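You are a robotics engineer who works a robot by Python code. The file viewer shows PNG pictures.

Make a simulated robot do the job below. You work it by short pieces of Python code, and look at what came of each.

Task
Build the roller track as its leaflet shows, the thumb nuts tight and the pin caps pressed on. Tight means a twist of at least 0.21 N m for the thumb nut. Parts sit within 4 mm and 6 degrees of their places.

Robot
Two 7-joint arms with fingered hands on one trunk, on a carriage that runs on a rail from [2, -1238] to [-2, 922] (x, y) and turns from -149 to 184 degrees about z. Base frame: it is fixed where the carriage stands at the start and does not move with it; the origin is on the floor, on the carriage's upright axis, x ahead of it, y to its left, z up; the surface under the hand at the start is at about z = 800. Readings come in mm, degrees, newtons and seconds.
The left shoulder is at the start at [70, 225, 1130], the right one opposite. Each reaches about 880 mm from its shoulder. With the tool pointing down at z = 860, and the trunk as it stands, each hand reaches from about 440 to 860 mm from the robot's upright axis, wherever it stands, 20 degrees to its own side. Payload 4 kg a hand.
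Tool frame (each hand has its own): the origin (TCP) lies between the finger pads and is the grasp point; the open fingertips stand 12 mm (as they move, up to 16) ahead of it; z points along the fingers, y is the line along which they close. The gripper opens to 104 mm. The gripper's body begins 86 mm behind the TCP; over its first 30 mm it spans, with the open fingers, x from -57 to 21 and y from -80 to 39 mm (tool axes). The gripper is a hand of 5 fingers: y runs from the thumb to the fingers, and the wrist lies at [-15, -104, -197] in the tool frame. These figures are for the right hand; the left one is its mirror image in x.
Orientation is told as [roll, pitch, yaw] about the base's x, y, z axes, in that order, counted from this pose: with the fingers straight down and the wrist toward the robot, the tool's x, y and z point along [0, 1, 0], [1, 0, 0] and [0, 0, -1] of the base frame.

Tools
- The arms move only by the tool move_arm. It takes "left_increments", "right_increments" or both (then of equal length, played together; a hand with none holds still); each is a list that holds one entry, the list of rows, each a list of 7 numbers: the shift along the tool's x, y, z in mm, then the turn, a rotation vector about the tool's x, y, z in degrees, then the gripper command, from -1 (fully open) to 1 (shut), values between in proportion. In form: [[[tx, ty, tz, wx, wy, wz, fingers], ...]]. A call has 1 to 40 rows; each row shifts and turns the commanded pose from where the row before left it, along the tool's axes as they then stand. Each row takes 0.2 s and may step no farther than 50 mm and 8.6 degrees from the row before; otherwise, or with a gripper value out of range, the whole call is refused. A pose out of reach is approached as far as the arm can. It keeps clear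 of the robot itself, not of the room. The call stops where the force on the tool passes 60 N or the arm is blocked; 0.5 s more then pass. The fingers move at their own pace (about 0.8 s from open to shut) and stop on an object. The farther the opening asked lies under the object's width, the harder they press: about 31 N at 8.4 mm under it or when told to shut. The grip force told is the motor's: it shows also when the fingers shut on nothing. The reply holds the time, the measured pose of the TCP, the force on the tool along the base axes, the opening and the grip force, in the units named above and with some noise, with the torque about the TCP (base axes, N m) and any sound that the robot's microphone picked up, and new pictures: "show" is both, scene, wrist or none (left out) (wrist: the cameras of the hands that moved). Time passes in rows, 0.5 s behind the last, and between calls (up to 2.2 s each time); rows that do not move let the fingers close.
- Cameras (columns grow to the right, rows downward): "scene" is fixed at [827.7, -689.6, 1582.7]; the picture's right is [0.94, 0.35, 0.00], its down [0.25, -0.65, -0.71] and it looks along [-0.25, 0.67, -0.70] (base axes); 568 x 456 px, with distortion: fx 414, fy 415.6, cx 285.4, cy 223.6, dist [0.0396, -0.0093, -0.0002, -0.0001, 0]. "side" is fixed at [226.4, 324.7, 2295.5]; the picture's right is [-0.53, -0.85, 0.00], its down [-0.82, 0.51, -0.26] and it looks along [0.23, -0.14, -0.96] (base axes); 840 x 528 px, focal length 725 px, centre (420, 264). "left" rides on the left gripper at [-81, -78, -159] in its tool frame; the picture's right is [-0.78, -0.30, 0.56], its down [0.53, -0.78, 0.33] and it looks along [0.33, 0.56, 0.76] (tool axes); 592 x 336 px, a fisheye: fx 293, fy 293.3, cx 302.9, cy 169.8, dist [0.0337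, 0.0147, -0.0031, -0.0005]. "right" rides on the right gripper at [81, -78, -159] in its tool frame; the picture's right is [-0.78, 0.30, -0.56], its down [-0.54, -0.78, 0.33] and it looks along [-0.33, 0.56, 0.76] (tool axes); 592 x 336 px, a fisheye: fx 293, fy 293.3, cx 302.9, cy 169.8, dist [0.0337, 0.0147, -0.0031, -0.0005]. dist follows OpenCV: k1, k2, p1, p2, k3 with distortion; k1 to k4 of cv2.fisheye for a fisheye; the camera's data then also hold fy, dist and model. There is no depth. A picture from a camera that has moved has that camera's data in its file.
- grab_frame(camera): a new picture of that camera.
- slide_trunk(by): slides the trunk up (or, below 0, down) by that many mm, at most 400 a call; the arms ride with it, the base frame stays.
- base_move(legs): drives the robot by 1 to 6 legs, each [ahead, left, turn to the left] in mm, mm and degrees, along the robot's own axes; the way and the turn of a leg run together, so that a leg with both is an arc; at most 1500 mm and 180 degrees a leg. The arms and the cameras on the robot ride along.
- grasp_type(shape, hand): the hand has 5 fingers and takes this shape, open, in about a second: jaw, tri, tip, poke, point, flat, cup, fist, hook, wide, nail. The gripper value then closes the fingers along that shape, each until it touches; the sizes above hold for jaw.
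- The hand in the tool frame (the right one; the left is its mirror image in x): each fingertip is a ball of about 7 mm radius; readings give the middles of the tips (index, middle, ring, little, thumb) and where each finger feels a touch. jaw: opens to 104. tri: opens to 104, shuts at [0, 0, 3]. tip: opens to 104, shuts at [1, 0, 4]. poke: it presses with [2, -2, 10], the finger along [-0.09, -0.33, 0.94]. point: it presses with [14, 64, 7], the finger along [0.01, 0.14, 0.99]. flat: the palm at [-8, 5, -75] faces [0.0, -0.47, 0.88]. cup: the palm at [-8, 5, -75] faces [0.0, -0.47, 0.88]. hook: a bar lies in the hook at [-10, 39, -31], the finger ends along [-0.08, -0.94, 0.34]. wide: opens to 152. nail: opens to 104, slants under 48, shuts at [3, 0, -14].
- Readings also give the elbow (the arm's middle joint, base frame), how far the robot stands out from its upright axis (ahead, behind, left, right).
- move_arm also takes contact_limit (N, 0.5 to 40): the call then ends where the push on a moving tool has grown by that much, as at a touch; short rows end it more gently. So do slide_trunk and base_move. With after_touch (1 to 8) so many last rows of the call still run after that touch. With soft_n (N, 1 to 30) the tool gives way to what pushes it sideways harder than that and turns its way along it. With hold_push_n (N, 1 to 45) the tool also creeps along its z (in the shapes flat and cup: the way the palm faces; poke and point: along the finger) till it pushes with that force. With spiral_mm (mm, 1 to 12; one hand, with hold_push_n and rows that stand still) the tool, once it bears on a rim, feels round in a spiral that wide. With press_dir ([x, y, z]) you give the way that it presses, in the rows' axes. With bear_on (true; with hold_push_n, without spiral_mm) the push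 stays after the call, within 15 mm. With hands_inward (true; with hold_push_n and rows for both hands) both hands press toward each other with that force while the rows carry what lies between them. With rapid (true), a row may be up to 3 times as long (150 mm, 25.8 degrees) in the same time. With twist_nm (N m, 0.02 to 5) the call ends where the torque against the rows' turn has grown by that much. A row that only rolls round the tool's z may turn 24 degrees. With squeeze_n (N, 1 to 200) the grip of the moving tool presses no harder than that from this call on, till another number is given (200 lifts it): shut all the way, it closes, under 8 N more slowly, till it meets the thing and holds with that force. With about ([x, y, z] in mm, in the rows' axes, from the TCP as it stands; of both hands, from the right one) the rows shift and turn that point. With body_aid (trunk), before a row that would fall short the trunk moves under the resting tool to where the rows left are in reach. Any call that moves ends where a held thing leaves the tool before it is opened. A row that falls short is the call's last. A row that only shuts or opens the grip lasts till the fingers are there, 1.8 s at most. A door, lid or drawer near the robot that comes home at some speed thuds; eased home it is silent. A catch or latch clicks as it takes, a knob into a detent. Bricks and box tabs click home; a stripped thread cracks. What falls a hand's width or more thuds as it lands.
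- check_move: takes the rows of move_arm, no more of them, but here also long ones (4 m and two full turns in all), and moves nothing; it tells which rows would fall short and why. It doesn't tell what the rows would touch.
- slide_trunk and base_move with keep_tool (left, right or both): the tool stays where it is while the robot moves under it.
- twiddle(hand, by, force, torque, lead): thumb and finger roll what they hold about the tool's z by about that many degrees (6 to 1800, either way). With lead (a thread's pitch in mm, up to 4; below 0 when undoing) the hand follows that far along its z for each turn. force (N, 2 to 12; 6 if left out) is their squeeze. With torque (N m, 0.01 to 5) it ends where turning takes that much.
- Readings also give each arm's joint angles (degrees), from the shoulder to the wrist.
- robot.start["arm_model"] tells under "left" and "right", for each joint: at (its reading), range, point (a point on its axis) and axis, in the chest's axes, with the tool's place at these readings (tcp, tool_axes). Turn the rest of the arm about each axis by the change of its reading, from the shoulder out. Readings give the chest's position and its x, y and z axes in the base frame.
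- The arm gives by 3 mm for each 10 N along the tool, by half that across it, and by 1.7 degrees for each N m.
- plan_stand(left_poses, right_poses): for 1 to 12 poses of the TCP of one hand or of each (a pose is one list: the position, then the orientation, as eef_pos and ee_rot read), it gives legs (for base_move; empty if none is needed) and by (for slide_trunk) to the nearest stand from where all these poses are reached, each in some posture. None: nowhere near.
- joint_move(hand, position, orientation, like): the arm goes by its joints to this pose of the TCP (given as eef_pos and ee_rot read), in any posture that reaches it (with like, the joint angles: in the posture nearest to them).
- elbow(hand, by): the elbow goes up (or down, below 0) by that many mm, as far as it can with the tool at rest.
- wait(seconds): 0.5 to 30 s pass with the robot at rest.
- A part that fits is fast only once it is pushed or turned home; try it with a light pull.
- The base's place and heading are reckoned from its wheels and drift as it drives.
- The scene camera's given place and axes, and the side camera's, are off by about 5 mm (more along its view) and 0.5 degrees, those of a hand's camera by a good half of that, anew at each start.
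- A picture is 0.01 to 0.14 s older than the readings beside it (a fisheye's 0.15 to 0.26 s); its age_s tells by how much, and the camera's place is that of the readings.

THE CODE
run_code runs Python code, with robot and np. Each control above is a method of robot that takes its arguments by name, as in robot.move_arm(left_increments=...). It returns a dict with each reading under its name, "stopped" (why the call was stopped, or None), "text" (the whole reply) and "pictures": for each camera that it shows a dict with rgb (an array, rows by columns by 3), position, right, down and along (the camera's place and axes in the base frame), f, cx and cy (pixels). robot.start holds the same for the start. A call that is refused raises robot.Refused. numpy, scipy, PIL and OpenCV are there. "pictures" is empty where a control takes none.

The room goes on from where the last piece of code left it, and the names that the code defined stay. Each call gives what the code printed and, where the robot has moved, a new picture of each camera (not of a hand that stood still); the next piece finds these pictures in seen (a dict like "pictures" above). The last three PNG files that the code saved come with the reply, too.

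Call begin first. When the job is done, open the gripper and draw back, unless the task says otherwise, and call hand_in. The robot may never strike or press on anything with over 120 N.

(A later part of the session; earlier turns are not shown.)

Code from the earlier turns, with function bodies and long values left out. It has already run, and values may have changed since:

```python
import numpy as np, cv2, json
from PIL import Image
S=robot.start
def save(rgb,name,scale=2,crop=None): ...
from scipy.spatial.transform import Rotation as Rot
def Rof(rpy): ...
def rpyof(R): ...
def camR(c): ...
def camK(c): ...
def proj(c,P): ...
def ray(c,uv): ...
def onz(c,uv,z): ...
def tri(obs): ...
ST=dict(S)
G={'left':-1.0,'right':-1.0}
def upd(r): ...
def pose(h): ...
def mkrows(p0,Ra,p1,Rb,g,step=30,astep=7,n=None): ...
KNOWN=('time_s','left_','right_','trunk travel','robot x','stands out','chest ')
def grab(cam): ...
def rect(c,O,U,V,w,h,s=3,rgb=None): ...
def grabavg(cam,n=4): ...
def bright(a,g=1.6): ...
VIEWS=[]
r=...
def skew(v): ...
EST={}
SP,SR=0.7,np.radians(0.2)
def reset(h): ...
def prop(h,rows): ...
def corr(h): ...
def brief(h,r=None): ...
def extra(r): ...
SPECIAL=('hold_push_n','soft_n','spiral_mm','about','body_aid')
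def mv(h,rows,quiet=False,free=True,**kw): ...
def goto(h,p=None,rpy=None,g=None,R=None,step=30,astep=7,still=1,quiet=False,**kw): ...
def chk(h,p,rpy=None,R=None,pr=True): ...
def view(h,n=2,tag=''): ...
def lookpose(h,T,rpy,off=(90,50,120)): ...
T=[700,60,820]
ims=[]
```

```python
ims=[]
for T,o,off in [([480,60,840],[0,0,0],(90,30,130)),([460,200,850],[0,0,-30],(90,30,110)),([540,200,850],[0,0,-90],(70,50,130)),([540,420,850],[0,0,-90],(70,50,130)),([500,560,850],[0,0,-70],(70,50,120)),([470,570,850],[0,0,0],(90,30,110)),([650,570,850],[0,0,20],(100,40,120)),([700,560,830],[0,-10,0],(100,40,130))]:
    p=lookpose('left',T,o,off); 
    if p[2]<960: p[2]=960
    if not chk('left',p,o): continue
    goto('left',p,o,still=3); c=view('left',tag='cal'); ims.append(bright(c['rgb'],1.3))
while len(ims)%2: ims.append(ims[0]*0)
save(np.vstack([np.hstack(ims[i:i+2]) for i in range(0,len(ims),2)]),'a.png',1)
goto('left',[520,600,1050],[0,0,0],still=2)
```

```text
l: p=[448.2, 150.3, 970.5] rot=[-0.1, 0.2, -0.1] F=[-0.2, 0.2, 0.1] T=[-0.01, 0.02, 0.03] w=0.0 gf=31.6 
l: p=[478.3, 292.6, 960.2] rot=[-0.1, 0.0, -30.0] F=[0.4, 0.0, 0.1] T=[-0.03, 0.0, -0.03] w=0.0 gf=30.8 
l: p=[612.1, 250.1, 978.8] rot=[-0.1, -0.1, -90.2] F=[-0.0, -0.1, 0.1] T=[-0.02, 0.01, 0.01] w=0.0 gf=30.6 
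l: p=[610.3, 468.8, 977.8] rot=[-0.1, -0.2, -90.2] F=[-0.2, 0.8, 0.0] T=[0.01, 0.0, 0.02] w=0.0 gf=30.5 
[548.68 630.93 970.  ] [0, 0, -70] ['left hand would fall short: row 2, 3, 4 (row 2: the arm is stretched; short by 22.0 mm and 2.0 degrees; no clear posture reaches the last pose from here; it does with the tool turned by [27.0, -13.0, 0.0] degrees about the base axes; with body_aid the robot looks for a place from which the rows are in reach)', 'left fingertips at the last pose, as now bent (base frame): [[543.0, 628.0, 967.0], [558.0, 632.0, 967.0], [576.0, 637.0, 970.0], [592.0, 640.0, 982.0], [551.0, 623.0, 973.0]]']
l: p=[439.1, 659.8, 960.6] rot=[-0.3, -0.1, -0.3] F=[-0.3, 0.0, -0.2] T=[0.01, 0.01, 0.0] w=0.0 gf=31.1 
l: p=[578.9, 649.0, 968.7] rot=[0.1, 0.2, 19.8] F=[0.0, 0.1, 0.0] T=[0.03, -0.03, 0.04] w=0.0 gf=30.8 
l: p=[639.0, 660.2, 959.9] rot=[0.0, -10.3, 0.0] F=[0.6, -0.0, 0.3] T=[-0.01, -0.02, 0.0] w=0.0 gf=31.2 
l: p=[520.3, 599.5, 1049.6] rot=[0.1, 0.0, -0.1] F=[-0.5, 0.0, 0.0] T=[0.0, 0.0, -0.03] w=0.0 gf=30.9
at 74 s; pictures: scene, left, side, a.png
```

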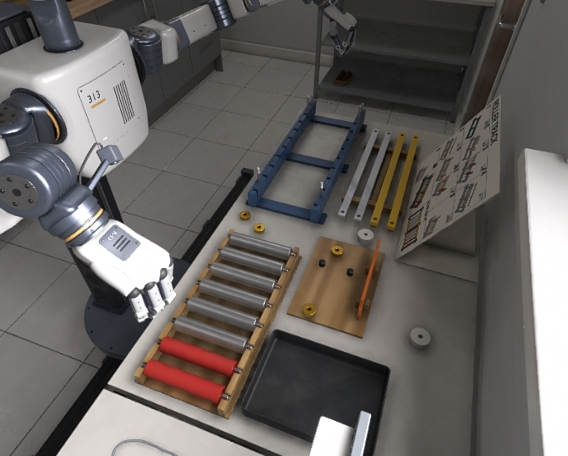

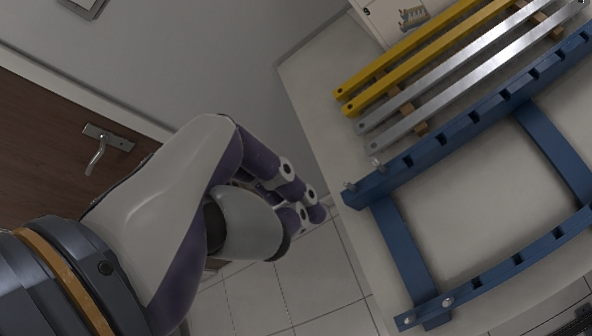

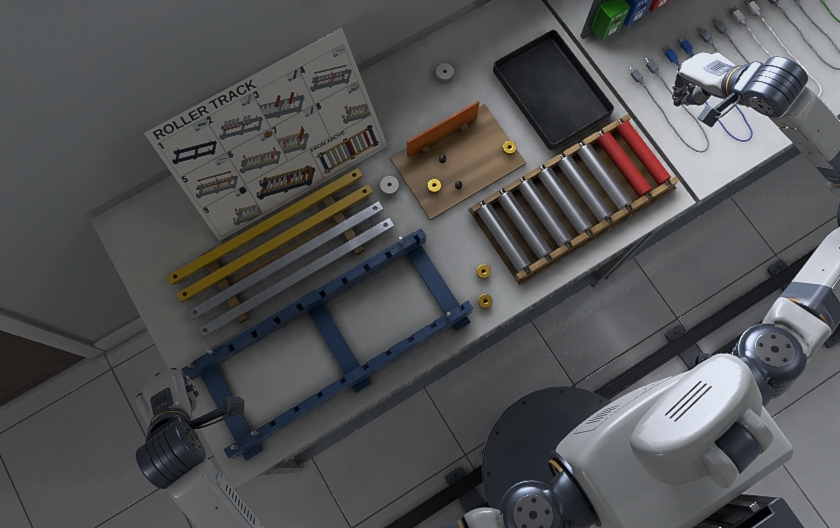

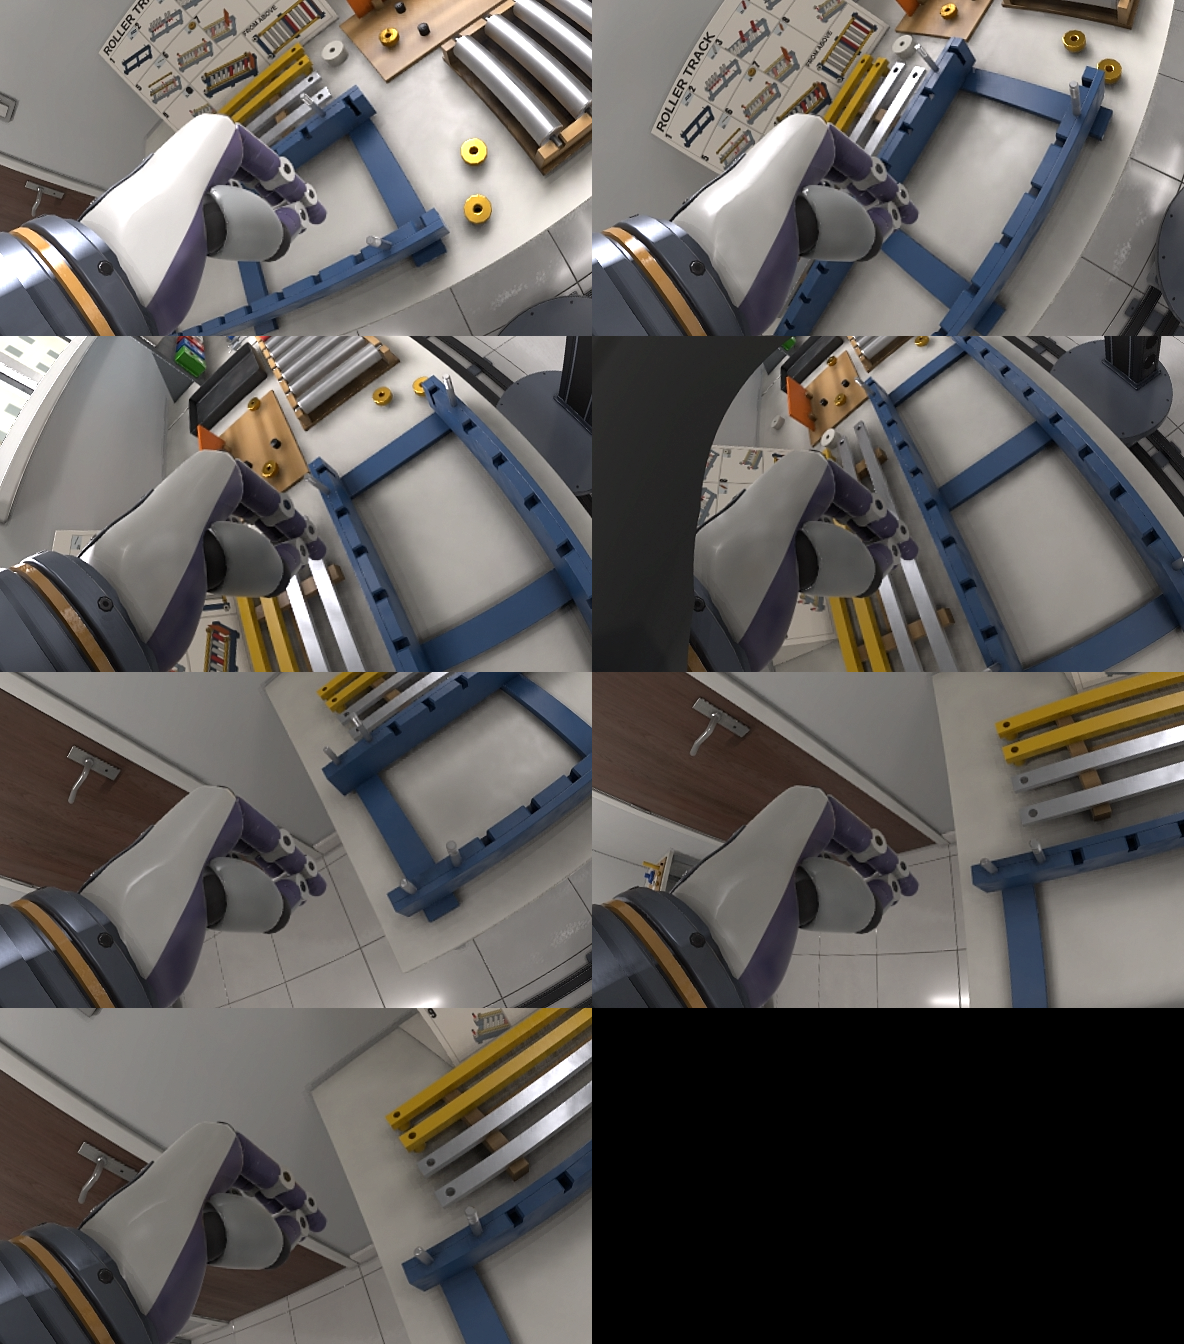

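```python
ims=[]
for T,o,off in [([520,-330,830],[0,0,0],(90,40,130)),([540,-150,830],[0,0,0],(90,40,130)),([700,40,820],[0,0,0],(90,50,130)),([700,40,820],[0,0,40],(90,50,140)),([680,60,820],[-20,0,60],(90,50,160)),([700,40,820],[15,-20,20],(100,40,160)),([700,40,820],[0,15,-10],(90,70,170)),([700,40,820],[0,0,-40],(100,40,140)),([500,100,840],[0,0,0],(90,40,130)),([520,60,840],[0,0,80],(70,50,130)),([520,-120,830],[0,0,90],(70,50,130)),([520,-330,830],[0,0,90],(70,50,130))]:
    p=lookpose('right',T,o,off); 
    if p[2]<960: p[2]=960
    if not chk('right',p,o): continue
    goto('right',p,o,still=3); c=view('right',tag='cal'); ims.append(bright(c['rgb'],1.2))
while len(ims)%2: ims.append(ims[0]*0)
save(np.vstack([np.hstack(ims[i:i+2]) for i in range(0,6,2)]),'a.png',1)
save(np.vstack([np.hstack(ims[i:i+2]) for i in range(6,len(ims),2)]),'b.png',1)
```

```text
r: p=[478.9, -421.6, 961.2] rot=[0.0, 0.0, 0.0] F=[0.2, -0.3, -0.1] T=[-0.01, -0.02, 0.01] w=0.0 gf=31.0 
r: p=[500.3, -239.6, 959.9] rot=[0.0, 0.0, 0.0] F=[0.6, 0.1, 0.0] T=[-0.01, 0.01, -0.01] w=0.0 gf=31.5 
r: p=[650.3, -49.1, 959.6] rot=[0.0, 0.0, 0.0] F=[0.3, 0.2, -0.1] T=[-0.02, 0.01, -0.02] w=0.0 gf=31.1 
[719.55 -61.08 960.  ] [0, 0, 40] ['right hand would fall short: row 5 (row 5: joint 7 at its end (1 is at the shoulder); short by 6.0 mm and 4.0 degrees; another posture of the arm reaches the last pose; with body_aid the robot looks for a place from which the rows are in reach)', 'right fingertips at the last pose, as now bent (base frame): [[717.0, -54.0, 956.0], [728.0, -67.0, 957.0], [740.0, -79.0, 960.0], [752.0, -90.0, 972.0], [722.0, -60.0, 960.0]]']
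[ 680.85    1.77 1001.13] [-20, 0, 60] ['right hand would fall short: row 8 (row 8: joint 7 at its end (1 is at the shoulder); short by 8.0 mm and 7.0 degrees; another posture of the arm reaches the last pose; with body_aid the robot looks for a place from which the rows are in reach)', 'right fingertips at the last pose, as now bent (base frame): [[678.0, 6.0, 995.0], [691.0, -1.0, 1002.0], [705.0, -7.0, 1011.0], [716.0, -11.0, 1028.0], [683.0, 3.0, 1002.0]]']
r: p=[670.1, -116.6, 960.5] rot=[15.0, -20.0, 20.0] F=[0.3, 0.2, 0.0] T=[-0.01, 0.01, -0.02] w=0.0 gf=31.0 
r: p=[662.9, -44.7, 1002.8] rot=[0.2, 14.9, -9.9] F=[-0.1, -0.0, 0.1] T=[0.03, 0.05, 0.04] w=0.0 gf=30.6 
r: p=[605.2, -10.7, 959.5] rot=[0.2, 0.1, -40.3] F=[-0.3, 0.2, -0.2] T=[-0.01, 0.01, 0.01] w=0.0 gf=31.2 
r: p=[459.9, 9.8, 970.4] rot=[0.2, -0.1, -0.2] F=[-0.2, -0.0, 0.1] T=[0.02, 0.01, -0.03] w=0.0 gf=30.8 
[580.25  -1.4  970.  ] [0, 0, 80] ['right hand would fall short: row 9, 10, 11 (row 9: joint 7 at its end (1 is at the shoulder); short by 7.0 mm and 5.0 degrees; another posture of the arm reaches the last pose; with body_aid the robot looks for a place from which the rows are in reach)', 'right fingertips at the last pose, as now bent (base frame): [[574.0, 2.0, 966.0], [590.0, -1.0, 967.0], [607.0, -2.0, 970.0], [623.0, -3.0, 982.0], [581.0, 1.0, 970.0]]']
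[ 590. -170.  960.] [0, 0, 90] ['right hand would fall short: row 8, 9, 10, 11, 12 (row 8: joint 7 at its end (1 is at the shoulder); short by 14.0 mm and 6.0 degrees; another posture of the arm reaches the last pose; with body_aid the robot looks for a place from which the rows are in reach)', 'right fingertips at the last pose, as now bent (base frame): [[583.0, -168.0, 956.0], [600.0, -168.0, 957.0], [617.0, -166.0, 960.0], [633.0, -164.0, 972.0], [591.0, -168.0, 960.0]]']
[ 590. -380.  960.] [0, 0, 90] ['right hand would fall short: row 7, 8, 9, 10, 11, 12 (row 7: joint 7 at its end (1 is at the shoulder); short by 30.0 mm and 7.0 degrees; another posture of the arm reaches the last pose; with body_aid the robot looks for a place from which the rows are in reach)', 'right fingertips at the last pose, as now bent (base frame): [[583.0, -378.0, 956.0], [600.0, -378.0, 957.0], [617.0, -376.0, 960.0], [633.0, -374.0, 972.0], [591.0, -378.0, 960.0]]']
at 88 s; pictures: scene, right, side, a.png, b.png
```

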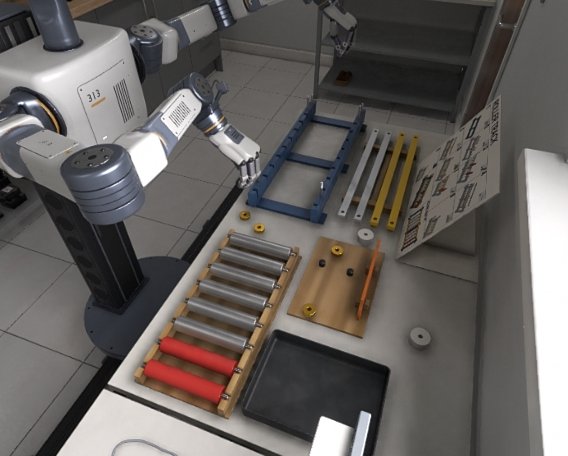

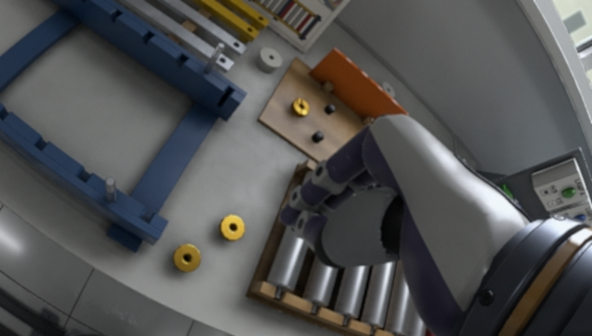

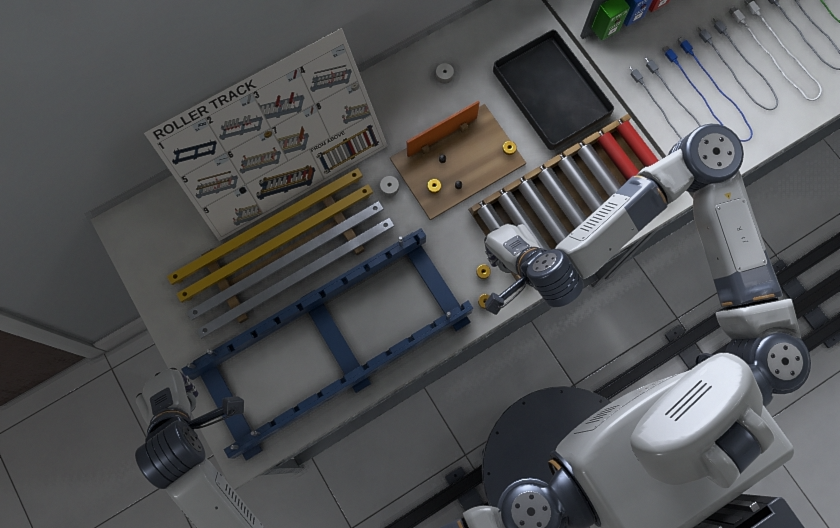

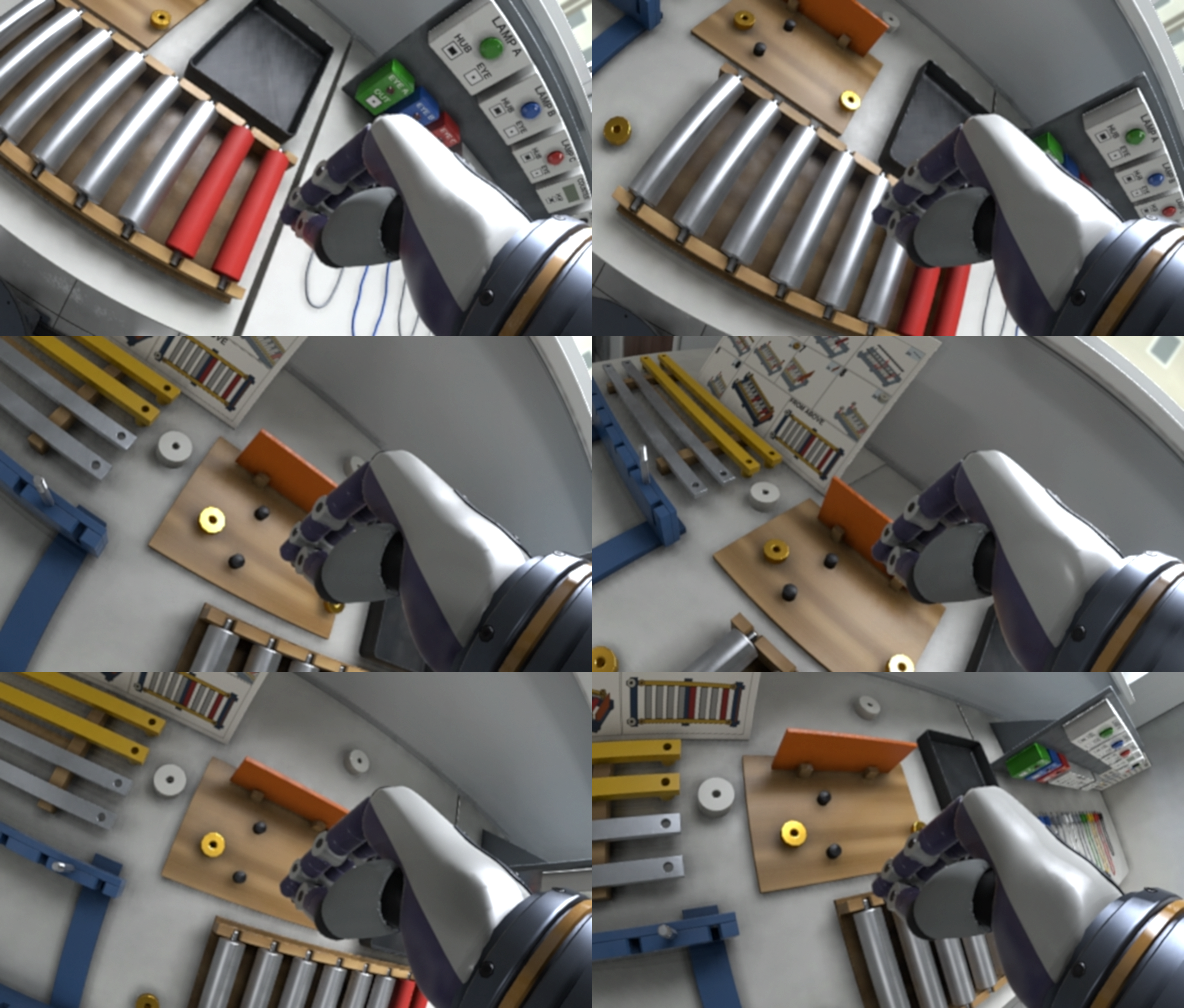

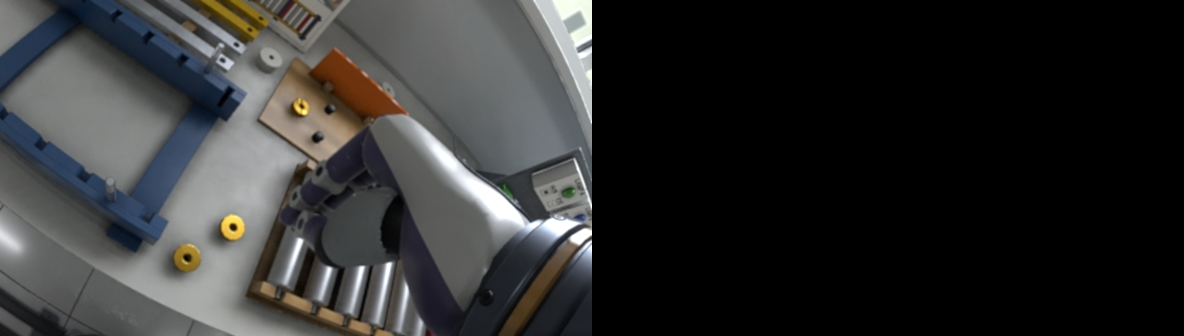

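```python
V=VIEWS; print(len(V))
sd=S['pictures']['side']; sc=S['pictures']['scene']
F0={}
def T_(n,obs):
    X,e=tri(obs); F0[n]=X; print(n,X,e)
T_('yfA',[(V[4],(334,121)),(V[6],(355,233)),(V[0],(355.5,87))])
T_('ynA',[(V[4],(348,142)),(V[5],(350,202)),(V[6],(381,234))])
T_('sfA',[(V[4],(363,172)),(V[5],(382,216)),(V[6],(415,234))])
T_('snA',[(V[4],(380,208)),(V[5],(421,230)),(V[6],(449,234))])
T_('w1',[(V[4],(390,128)),(V[5],(376,165)),(V[6],(393,190))])
T_('n1',[(V[4],(476,121)),(V[5],(440,110)),(V[6],(423,116))])
T_('yfB',[(V[16],(413,53)),(V[3],(367.5,79)),(V[2],(279.5,144.5))])
for n,a,b in [('ynB',(421,78),(382.5,100.5)),('sfB',(432,108),(400.5,127)),('snB',(440,141),(420.5,156))]:
    z=F0[n[:2]+'A'][2]; F0[n]=(onz(V[16],a,z)[0]+onz(V[3],b,z)[0])/2; print(n,F0[n])
T_('n3',[(V[11],(474,151)),(V[12],(481,38)),(V[24],(232,227))])
T_('n4',[(V[11],(478,208)),(V[12],(517,68)),(V[24],(186,257))])
T_('n2',[(V[18],(160,17)),(V[19],(258,100)),(sd,(509,147))])
T_('w2',[(V[22],(359,89)),(V[23],(277,32)),(sd,(444.5,71))])
def patch(c,X,half=15,s=4):
    X=np.array(X,float)
    # image up = +x, image left = +y
    return rect(c,X+[half,half,0],np.array([0,-1,0.]),np.array([-1,0,0.]),2*half,2*half,s)
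def visible(c,X,m=8):
    uv=proj(c,X)[0]; d=np.array(X)-c['position']; h,w=c['rgb'].shape[:2]
    return m<uv[0]<w-m and m<uv[1]<h-m and d@c['along']>0
rows=[]
for n in ['ynA','snA','w1','n1']:
    rows.append(np.hstack([bright(patch(V[i],F0[n],22,3),1.2) for i in (0,4,5,6,7,8,20,22,23)]))
save(np.vstack(rows),'a.png',1)
```

```text
25
yfA [804.26 129.06 838.9 ] [1.0, 2.4, 3.3]
ynA [768.93 127.54 830.42] [2.4, 1.6, 0.8]
sfA [729.64 129.1  819.31] [2.9, 0.2, 2.8]
snA [681.44 129.26 825.41] [0.8, 0.4, 0.9]
w1 [759.26  75.66 819.75] [2.4, 0.8, 3.2]
n1 [705.3   -5.86 823.62] [2.0, 0.9, 2.9]
yfB [814.75 564.69 831.76] [1.8, 1.5, 0.3]
ynB [771.54 565.26 830.42]
sfB [731.93 564.52 819.31]
snB [683.4  564.47 825.41]
n3 [486.86  11.19 822.5 ] [1.2, 1.5, 2.2]
n4 [432.28  41.88 822.74] [1.9, 0.2, 2.1]
n2 [ 691.51 -190.7   825.01] [2.1, 1.7, 3.6]
w2 [ 933.88 -175.91  811.01] [1.3, 1.5, 1.6]
at 88 s; pictures: a.png
```

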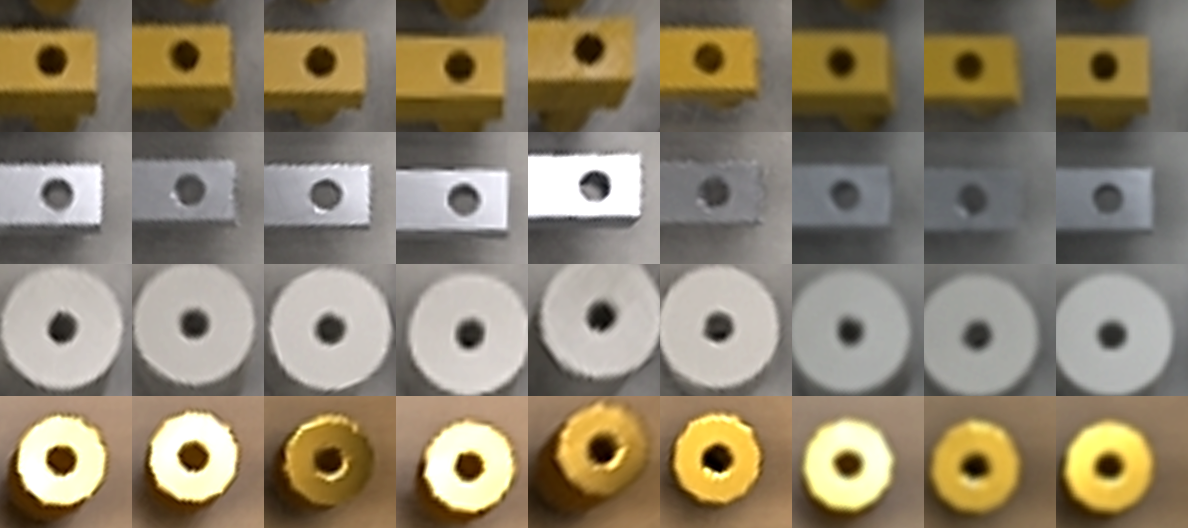

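```python
from scipy.ndimage import map_coordinates, gaussian_filter
from scipy.optimize import least_squares, minimize
from matplotlib.path import Path
```

```text
Traceback (most recent call last):
  File "code12", line 4, in <module>
    from matplotlib.path import Path
ModuleNotFoundError: No module named 'matplotlib'
at 88 s; pictures: none, as the robot has not moved
```

```python
from scipy.ndimage import map_coordinates, gaussian_filter
from scipy.optimize import least_squares, minimize
HPOLY=np.array([(0,215),(80,205),(150,140),(200,105),(240,108),(295,160),(335,205),(330,232),(295,245),(285,268),(215,275),(185,336),(0,336)],np.float32)
def occl(c,uv,m=6):
    h=c.get('hand')
    if h is None: return False
    u=uv[0] if h=='left' else 2*302.9-uv[0]
    return cv2.pointPolygonTest(HPOLY,(float(u),float(uv[1])),True)>-m
ANG=np.linspace(0,2*np.pi,48,endpoint=False); CS=np.c_[np.cos(ANG),np.sin(ANG)]
def findcirc(c,X,r=5,search=7,sign=1,dr=1.3):
    s=4; half=search+r+4
    g=patch(c,X,half,s).astype(float)[...,:2].mean(2); g=np.log(g+10)
    def score(u,v):
        a=map_coordinates(g,[(v[...,None]+CS[:,1]*(r+dr)*s),(u[...,None]+CS[:,0]*(r+dr)*s)],order=1)
        b=map_coordinates(g,[(v[...,None]+CS[:,1]*(r-dr)*s),(u[...,None]+CS[:,0]*(r-dr)*s)],order=1)
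        d=sign*(a-b); return (np.sign(d)*np.sqrt(np.abs(d))).mean(-1)
    u,v=np.meshgrid(*[half*s+np.arange(-search*s,search*s+1,2.)]*2); sc_=score(u,v); i=np.unravel_index(sc_.argmax(),sc_.shape)
    u,v=np.meshgrid(u[i]+np.arange(-2,2.1,.25),v[i]+np.arange(-2,2.1,.25)); sc_=score(u,v); i=np.unravel_index(sc_.argmax(),sc_.shape)
    return np.array(X)+[half-v[i]/s,half-u[i]/s,0],sc_[i]
for n in F0:
    if n[0]=='y': F0[n][2]=834
    if n[0]=='s': F0[n][2]=824
F0['yfA'][0]=808
FIX={'side':grabavg('side',4),'scene':grabavg('scene',4)}
def detect(cams,F,search=7,thr=0.35):
    O=[]
    for i,c in cams.items():
        for n,X in F.items():
            if not visible(c,X) : continue
            uv=proj(c,X)[0]
            if occl(c,uv,8): continue
            d=np.array(X)-c['position']; dist=np.linalg.norm(d)
            if c.get('hand') and (dist>480 or -d[2]/dist<0.6): continue
            Xd,s_=findcirc(c,X,4.6 if n[0] in 'wn' else 5,search)
            if s_>thr: O.append((i,n,proj(c,Xd)[0],s_))
    return O
# nominal mounts
MOUNT={}
for h in('left','right'):
    vs=[c for c in V if c['hand']==h]
    print(h,np.mean([c['R'].T@(c['position']-c['tcp']) for c in vs],0),np.std([c['R'].T@(c['position']-c['tcp']) for c in vs],0))
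    Rm=Rot.from_matrix([c['R'].T@camR(c).T for c in vs]); print(np.round(Rm.mean().as_matrix().T,4).tolist(),np.degrees((Rm*Rm.mean().inv()).magnitude()).max())
    MOUNT[h]=(np.mean([c['R'].T@(c['position']-c['tcp']) for c in vs],0),Rm.mean().as_matrix())
OBS=detect(dict(enumerate(V)),F0)
print(len(OBS)); 
for n in F0: print(n,[(o[0],round(o[3],2)) for o in OBS if o[1]==n])
for i,c in enumerate(V):
    if 'ep' in c: print(i,c['tcp']-c['ep'],c['position']-c['R']@MOUNT[c['hand']][0]-c['ep'],Rot.from_matrix(c['R']@c['eR'].T).as_rotvec(degrees=True))
```

```text
left [ -81.11  -78.15 -159.71] [0.66 1.07 0.78]
[[-0.7762, -0.2959, 0.5568], [0.5348, -0.7768, 0.3326], [0.3341, 0.5559, 0.7611]] 0.21686382552082506
right [  81.32  -78.48 -158.92] [1.29 0.83 0.91]
[[-0.7761, 0.2965, -0.5565], [-0.5351, -0.7767, 0.3324], [-0.3337, 0.5557, 0.7614]] 0.15831689463300383
110
yfA [(0, np.float64(1.02)), (1, np.float64(1.07)), (4, np.float64(0.94)), (6, np.float64(0.93)), (7, np.float64(0.96)), (8, np.float64(0.95)), (9, np.float64(1.01)), (10, np.float64(0.86)), (20, np.float64(0.76)), (22, np.float64(0.81)), (23, np.float64(0.87))]
ynA [(0, np.float64(1.08)), (1, np.float64(1.19)), (4, np.float64(0.99)), (5, np.float64(1.05)), (6, np.float64(0.99)), (7, np.float64(1.09)), (8, np.float64(0.89)), (9, np.float64(0.9)), (10, np.float64(0.87)), (20, np.float64(0.82)), (21, np.float64(0.61)), (22, np.float64(0.81)), (23, np.float64(0.9))]
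sfA [(0, np.float64(1.11)), (1, np.float64(1.34)), (4, np.float64(0.92)), (5, np.float64(1.06)), (6, np.float64(1.06)), (7, np.float64(1.23)), (8, np.float64(0.7)), (9, np.float64(0.57)), (10, np.float64(0.74)), (11, np.float64(1.03)), (20, np.float64(0.78)), (21, np.float64(0.62)), (22, np.float64(0.64)), (23, np.float64(0.88)), (24, np.float64(0.72))]
snA [(0, np.float64(0.98)), (1, np.float64(1.18)), (4, np.float64(0.82)), (5, np.float64(0.92)), (6, np.float64(0.97)), (7, np.float64(1.16)), (8, np.float64(0.72)), (9, np.float64(0.51)), (10, np.float64(0.63)), (11, np.float64(0.95)), (12, np.float64(1.11)), (20, np.float64(0.7)), (21, np.float64(0.58)), (22, np.float64(0.62)), (23, np.float64(0.75)), (24, np.float64(0.71))]
w1 [(0, np.float64(1.14)), (1, np.float64(1.16)), (4, np.float64(1.05)), (5, np.float64(1.08)), (6, np.float64(1.1)), (7, np.float64(1.14)), (8, np.float64(1.07)), (9, np.float64(1.02)), (10, np.float64(1.0)), (20, np.float64(0.86)), (21, np.float64(0.72)), (22, np.float64(0.87)), (23, np.float64(0.94))]
n1 [(0, np.float64(1.25)), (1, np.float64(1.14)), (4, np.float64(1.25)), (5, np.float64(1.08)), (6, np.float64(1.28)), (7, np.float64(1.22)), (8, np.float64(1.44)), (9, np.float64(1.43)), (10, np.float64(1.15)), (11, np.float64(1.16)), (19, np.float64(0.74)), (20, np.float64(1.04)), (21, np.float64(0.82)), (22, np.float64(0.98)), (23, np.float64(1.03)), (24, np.float64(0.76))]
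yfB [(3, np.float64(0.93)), (16, np.float64(0.96)), (17, np.float64(0.91))]
ynB [(3, np.float64(0.97)), (16, np.float64(0.96)), (17, np.float64(0.97))]
sfB [(3, np.float64(0.84)), (15, np.float64(0.67)), (16, np.float64(0.73)), (17, np.float64(0.81))]
snB [(3, np.float64(0.81)), (15, np.float64(0.46)), (16, np.float64(0.76)), (17, np.float64(0.84))]
n3 [(8, np.float64(1.0)), (11, np.float64(1.36)), (12, np.float64(1.05)), (13, np.float64(0.89)), (19, np.float64(0.73)), (24, np.float64(1.03))]
n4 [(11, np.float64(1.33)), (12, np.float64(1.0)), (13, np.float64(0.53)), (24, np.float64(1.0))]
n2 [(18, np.float64(0.8)), (19, np.float64(0.84))]
w2 []
4 [-0.5   1.    0.49] [0.01 0.88 0.17] [0.17 0.01 0.19]
5 [ 0.05 -0.19 -0.19] [-0.3   1.09 -0.18] [-0.01  0.09 -0.15]
6 [-0.32 -0.65 -0.33] [-0.33 -0.03  0.34] [-0.13  0.03 -0.15]
7 [-0.41  0.26 -0.7 ] [ 0.31  0.13 -0.38] [-0.15  0.04 -0.06]
8 [-0.63  1.35  0.03] [-0.66  1.07  0.43] [-0.14 -0.11 -0.12]
9 [-0.31  0.85 -0.03] [0.42 1.07 0.86] [-0.33 -0.16  0.01]
10 [ 0.88  0.45 -0.05] [-0.04  0.22 -1.56] [ 0.   -0.   -0.19]
11 [-1.52  0.21  0.32] [-0.49 -0.3   0.7 ] [-0.09  0.17 -0.08]
12 [-0.59 -0.26  0.16] [ 0.    1.06 -0.69] [-0.08  0.04 -0.01]
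13 [ 1.77  0.09 -1.  ] [ 0.32 -0.41 -1.01] [-0.08  0.09 -0.17]
14 [ 0.17 -1.   -1.58] [-0.08  0.61 -2.26] [-0.14  0.09 -0.18]
15 [-0.68 -0.15  0.49] [ 0.06 -0.79 -0.7 ] [-0.3  -0.1  -0.31]
16 [ 0.47 -1.06 -0.96] [ 1.01 -0.3  -0.79] [ 0.05  0.2  -0.18]
17 [ 0.77  0.18 -0.11] [ 0.91 -0.61 -0.47] [ 0.   -0.28  0.01]
18 [-0.64 -0.95  0.65] [-1.07  1.13 -0.37] [ 0.07 -0.05  0.  ]
19 [ 0.2   0.28 -0.08] [0.58 0.86 1.2 ] [-0.    0.01  0.01]
20 [ 0.25  0.67 -0.26] [ 1.82  0.55 -0.19] [ 0.01 -0.01 -0.01]
21 [-0.3   0.74  0.36] [ 0.49 -1.48 -0.52] [-0.01  0.01 -0.02]
22 [ 1.4  -0.1   0.31] [0.49 0.64 1.48] [ 0.15 -0.12  0.08]
23 [ 0.03  0.16 -0.45] [-0.17  0.38  0.01] [ 0.21 -0.05 -0.27]
24 [-0.11 -0.2   0.29] [ 0.26 -0.84 -1.18] [ 0.18 -0.1  -0.19]
at 88 s; pictures: none, as the robot has not moved
```

```python
MOUNT['left']=(np.array([-81,-78,-159.]),MOUNT['left'][1]); MOUNT['right']=(np.array([81,-78,-159.]),MOUNT['right'][1])
CAL={'left':np.zeros(6),'right':np.zeros(6),'side':np.zeros(6),'scene':np.zeros(6)}
def toolpose(c,mode='mix'):
    m=MOUNT[c['hand']]
    Rc=Rot.from_matrix(camR(c).T@m[1].T).as_matrix()
    R=Rot.from_matrix([Rc,c['R']]+([c['eR']] if ('eR' in c and mode=='mix') else [])).mean().as_matrix()
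    if mode=='cmd' and 'eR' in c: R=c['eR']
    pc=c['position']-Rc@m[0]
    p=(pc+c['tcp']+c['ep'])/3 if 'ep' in c else (pc+c['tcp'])/2
    return p,R
def mkcam(c,p,R,cal):
    m=MOUNT[c['hand']]; Rw=R@Rot.from_rotvec(cal[3:],degrees=True).as_matrix()@m[1]
    d=dict(c); d['position']=p+R@(m[0]+cal[:3]); d['right'],d['down'],d['along']=Rw.T; return d
def fixcam(c,cal):
    Rw=Rot.from_rotvec(cal[3:],degrees=True).as_matrix()@camR(c).T
    d=dict(c); d['position']=c['position']+cal[:3]; d['right'],d['down'],d['along']=Rw.T; return d
def BA(OBS,F,mode='meas',sp=0.5,sr=0.1,spx=0.3):
    names=sorted({o[1] for o in OBS}); vi=sorted({o[0] for o in OBS}); TP={i:toolpose(V[i],mode) for i in vi}
    byv={i:[(names.index(o[1]),o[2]) for o in OBS if o[0]==i] for i in vi}
    def unpack(x): return {'left':x[:6],'right':x[6:12]},x[12:12+3*len(names)].reshape(-1,3),x[12+3*len(names):].reshape(-1,6)
    def cams(x):
        cal,X,D=unpack(x)
        return {i:mkcam(V[i],TP[i][0]+D[k,:3],Rot.from_rotvec(D[k,3:],degrees=True).as_matrix()@TP[i][1],cal[V[i]['hand']]) for k,i in enumerate(vi)}
    def res(x):
        cal,X,D=unpack(x); C=cams(x); r=[]
        for i in vi: r.append(((proj(C[i],X[[a for a,b in byv[i]]])-np.array([b for a,b in byv[i]]))/spx).ravel())
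        r.append((D/np.array([sp]*3+[sr]*3)).ravel()); r.append(x[:12]/np.array(([3]*3+[.3]*3)*2))
        r.append((X-np.array([F[n] for n in names])).ravel()/50)
        return np.concatenate(r)
    x0=np.r_[np.zeros(12),np.array([F[n] for n in names]).ravel(),np.zeros(6*len(vi))]
    s=least_squares(res,x0,loss='soft_l1',f_scale=2,max_nfev=30)
    cal,X,D=unpack(s.x); r=res(s.x)[:2*len(OBS)]*spx
    sd_=np.sqrt(np.diag(np.linalg.inv(s.jac.T@s.jac)))
    print(mode,'cost',s.cost,'rms px',r.std(),'max',abs(r).max()); print(cal,sd_[:12]); print('D rms',D.std(0))
    return cal,dict(zip(names,X)),cams(s.x),dict(zip(names,sd_[12:12+3*len(names)].reshape(-1,3)))
for mode in('meas','cmd','mix'):
    cal,F1,CAMS,SD=BA(OBS,F0,mode)
for n in F1: print(n,F1[n],SD[n])
```

```text
meas cost 36.43388498804083 rms px 0.1316100355753921 max 0.7207769124291873
{'left': array([-0.66, -1.79, -1.69,  0.56,  0.2 , -0.05]), 'right': array([-0.68, -1.83, -1.33,  0.  , -0.11, -0.15])} [0.87 0.73 1.06 0.12 0.13 0.09 1.02 0.89 1.15 0.15 0.15 0.1 ]
D rms [0.27 0.36 0.16 0.04 0.03 0.04]
cmd cost 40.47637462963442 rms px 0.1396213958657989 max 0.6867680924432875
{'left': array([-0.3 , -1.59, -1.09,  0.55,  0.14,  0.06]), 'right': array([-0.07, -1.79, -0.89, -0.04, -0.1 , -0.04])} [0.88 0.73 1.06 0.12 0.13 0.09 1.02 0.9  1.16 0.15 0.15 0.1 ]
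D rms [0.27 0.38 0.19 0.04 0.04 0.05]
mix cost 35.47905715837577 rms px 0.13213679051141686 max 0.7095250555747157
{'left': array([-0.53, -1.71, -1.5 ,  0.56,  0.18, -0.01]), 'right': array([-0.48, -1.81, -1.19, -0.01, -0.11, -0.12])} [0.87 0.73 1.06 0.12 0.13 0.09 1.02 0.89 1.15 0.15 0.15 0.1 ]
D rms [0.26 0.35 0.16 0.04 0.03 0.03]
n1 [702.83  -3.15 822.99] [0.4  0.41 0.84]
n2 [ 694.35 -190.63  821.06] [1.91 0.67 2.2 ]
n3 [486.86   8.97 815.37] [0.46 0.49 0.99]
n4 [430.98  40.4  815.96] [0.5  0.57 1.22]
sfA [723.81 133.03 826.01] [0.41 0.38 0.86]
sfB [721.66 562.94 827.8 ] [1.81 0.52 2.59]
snA [679.69 132.96 826.1 ] [0.37 0.37 0.84]
snB [677.22 562.99 828.74] [1.31 0.5  2.3 ]
w1 [756.15  78.23 820.25] [0.45 0.39 0.87]
yfA [811.63 133.17 830.64] [0.58 0.44 0.94]
yfB [806.16 563.16 835.32] [5.12 0.59 5.32]
ynA [767.58 133.15 830.51] [0.48 0.4  0.88]
ynB [762.16 563.12 835.86] [3.99 0.55 4.92]
at 88 s; pictures: none, as the robot has not moved
```

```python
CAL.update(cal)
def cc(c):
    if c.get('hand'):
        p,R=toolpose(c); return mkcam(c,p,R,CAL[c['hand']])
    return c
C={i:CAMS.get(i,None) or cc(V[i]) for i in range(len(V))}
save(bright(V[5]['rgb'],1.5),'a.png',6,(420,170,560,336))
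save(bright(V[7]['rgb'],1.5),'b.png',6,(380,180,560,336))
save(bright(V[15]['rgb'],2),'c.png',5,(300,20,592,260))
```

```text
at 88 s; pictures: a.png, b.png, c.png
```

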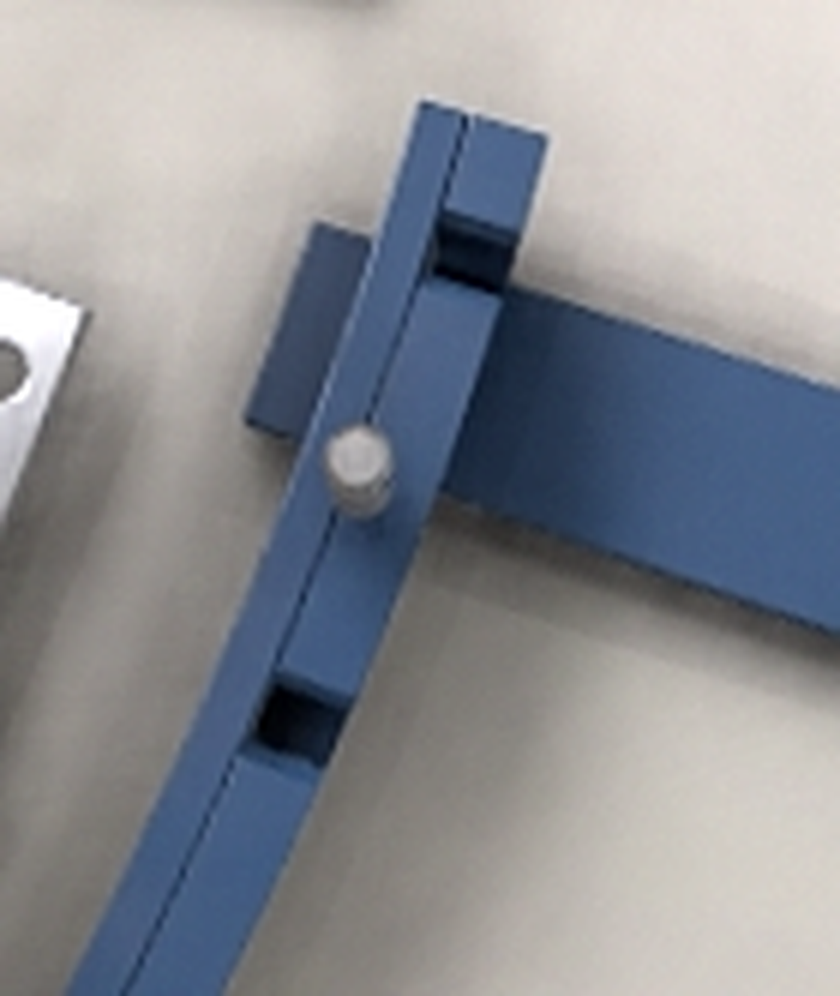

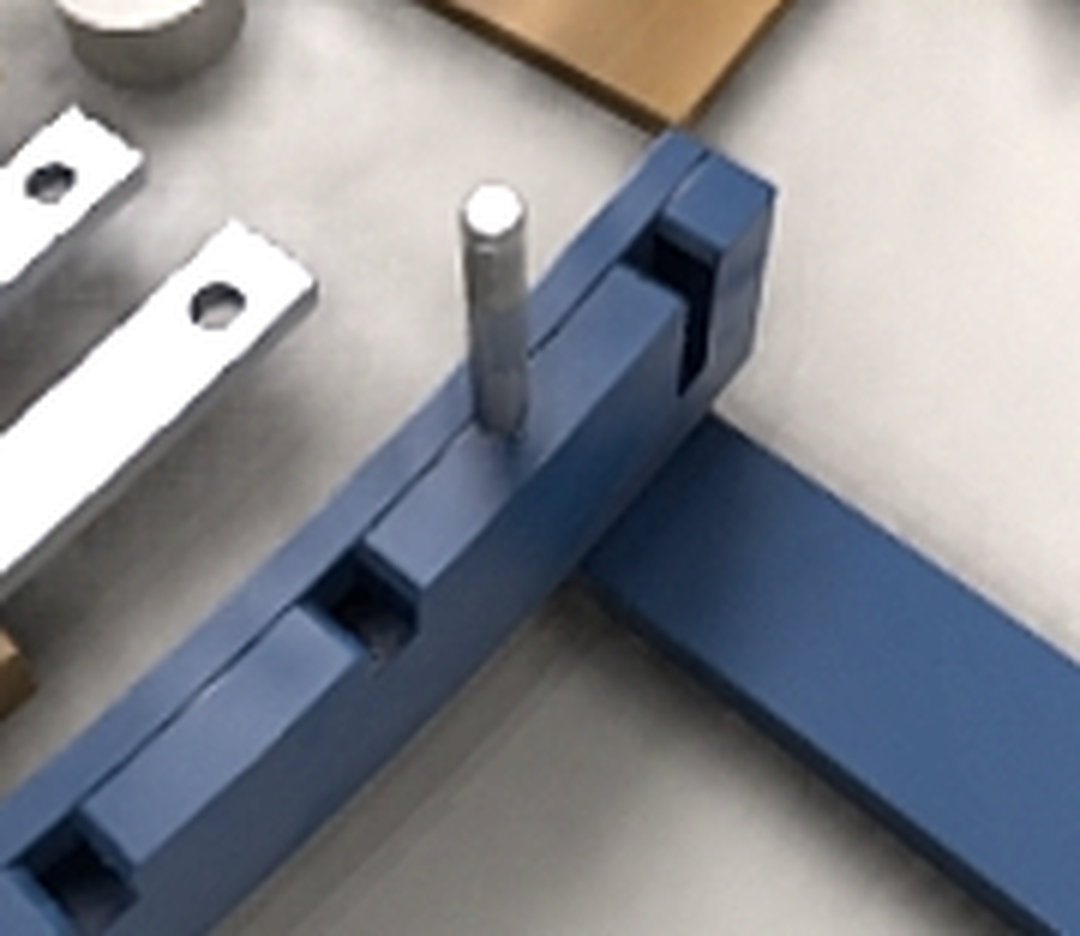

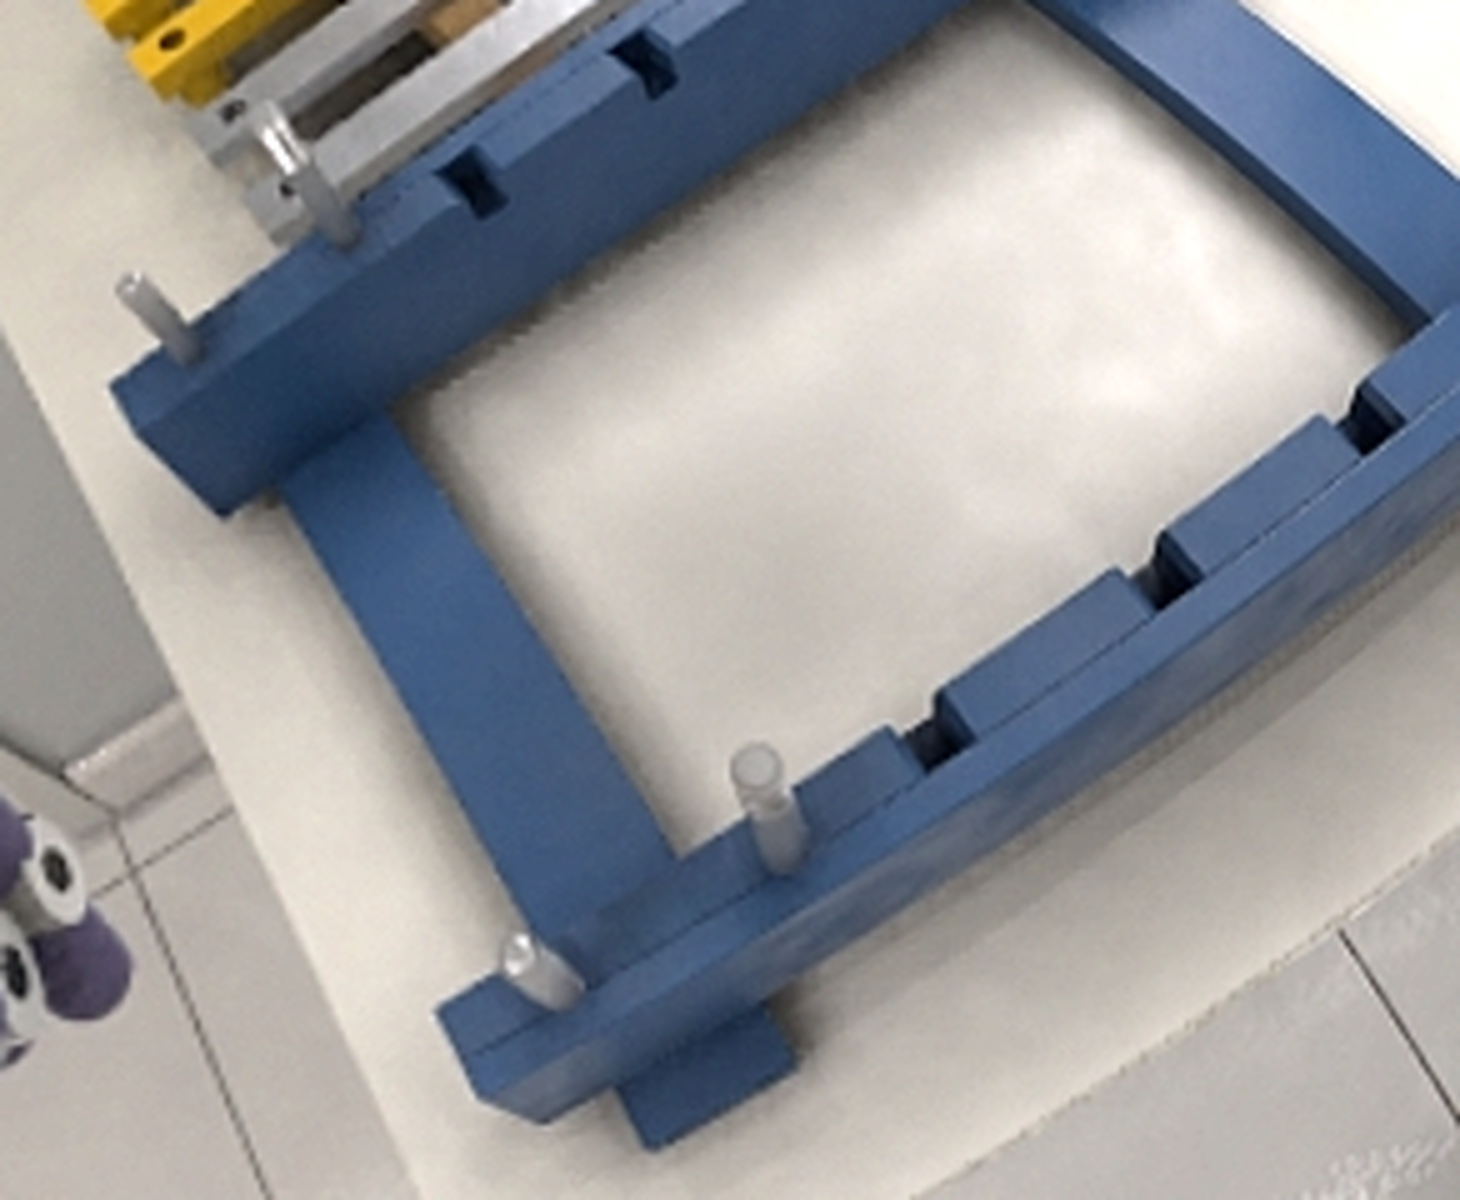

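```python
def up(u,v,s,x0,y0): return ((u+.5)/s-.5+x0,(v+.5)/s-.5+y0)
print('corner in',tri([(C[5],up(548,135,6,420,170)),(C[7],up(777,189,6,380,180))]))
print('corner out',tri([(C[5],up(420,100,6,420,170)),(C[7],up(670,127,6,380,180))]))
st,e=tri([(C[5],up(357,458,6,420,170)),(C[7],up(494,209,6,380,180))]); print('stud top',st,e)
from PIL import ImageDraw
def top(c,x0,x1,y0,y1,z,s=4,g=1.5,grid=10,marks=()):
    im=Image.fromarray(bright(rect(c,np.array([x1,y1,z],float),np.array([0,-1,0.]),np.array([-1,0,0.]),y1-y0,x1-x0,s),g))
    d=ImageDraw.Draw(im)
    if grid:
        xs=np.arange(np.ceil(x0/grid)*grid,x1+.01,grid); ys=np.arange(np.ceil(y0/grid)*grid,y1+.01,grid)
        for x in xs:
            for y in ys:
                u,v=(y1-y)*s,(x1-x)*s; d.point([(u,v),(u+1,v),(u-1,v),(u,v+1),(u,v-1)],fill=(0,255,0))
        for x in xs: d.text((1,(x1-x)*s-5),str(int(x)),fill=(255,0,0))
        for y in ys[::(1 if grid*s>=30 else 2)]: d.text(((y1-y)*s-8,1),str(int(y)),fill=(255,0,0))
    for m in marks:
        u,v=(y1-m[1])*s,(x1-m[0])*s; r=(m[2] if len(m)>2 else 1)*s; d.ellipse([u-r,v-r,u+r,v+r],outline=(255,0,255))
    return np.array(im)
zt=852
save(np.vstack([top(C[i],595,655,60,300,zt,5) for i in (5,7,0,13)]),'a.png',1)
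```

```text
corner in (array([605.45,  77.53, 858.88]), [0.1, 0.1])
corner out (array([624.8 ,  78.28, 860.27]), [0.0, 0.0])
stud top [615.01 133.   908.88] [0.1, 0.1]
at 88 s; pictures: a.png
```

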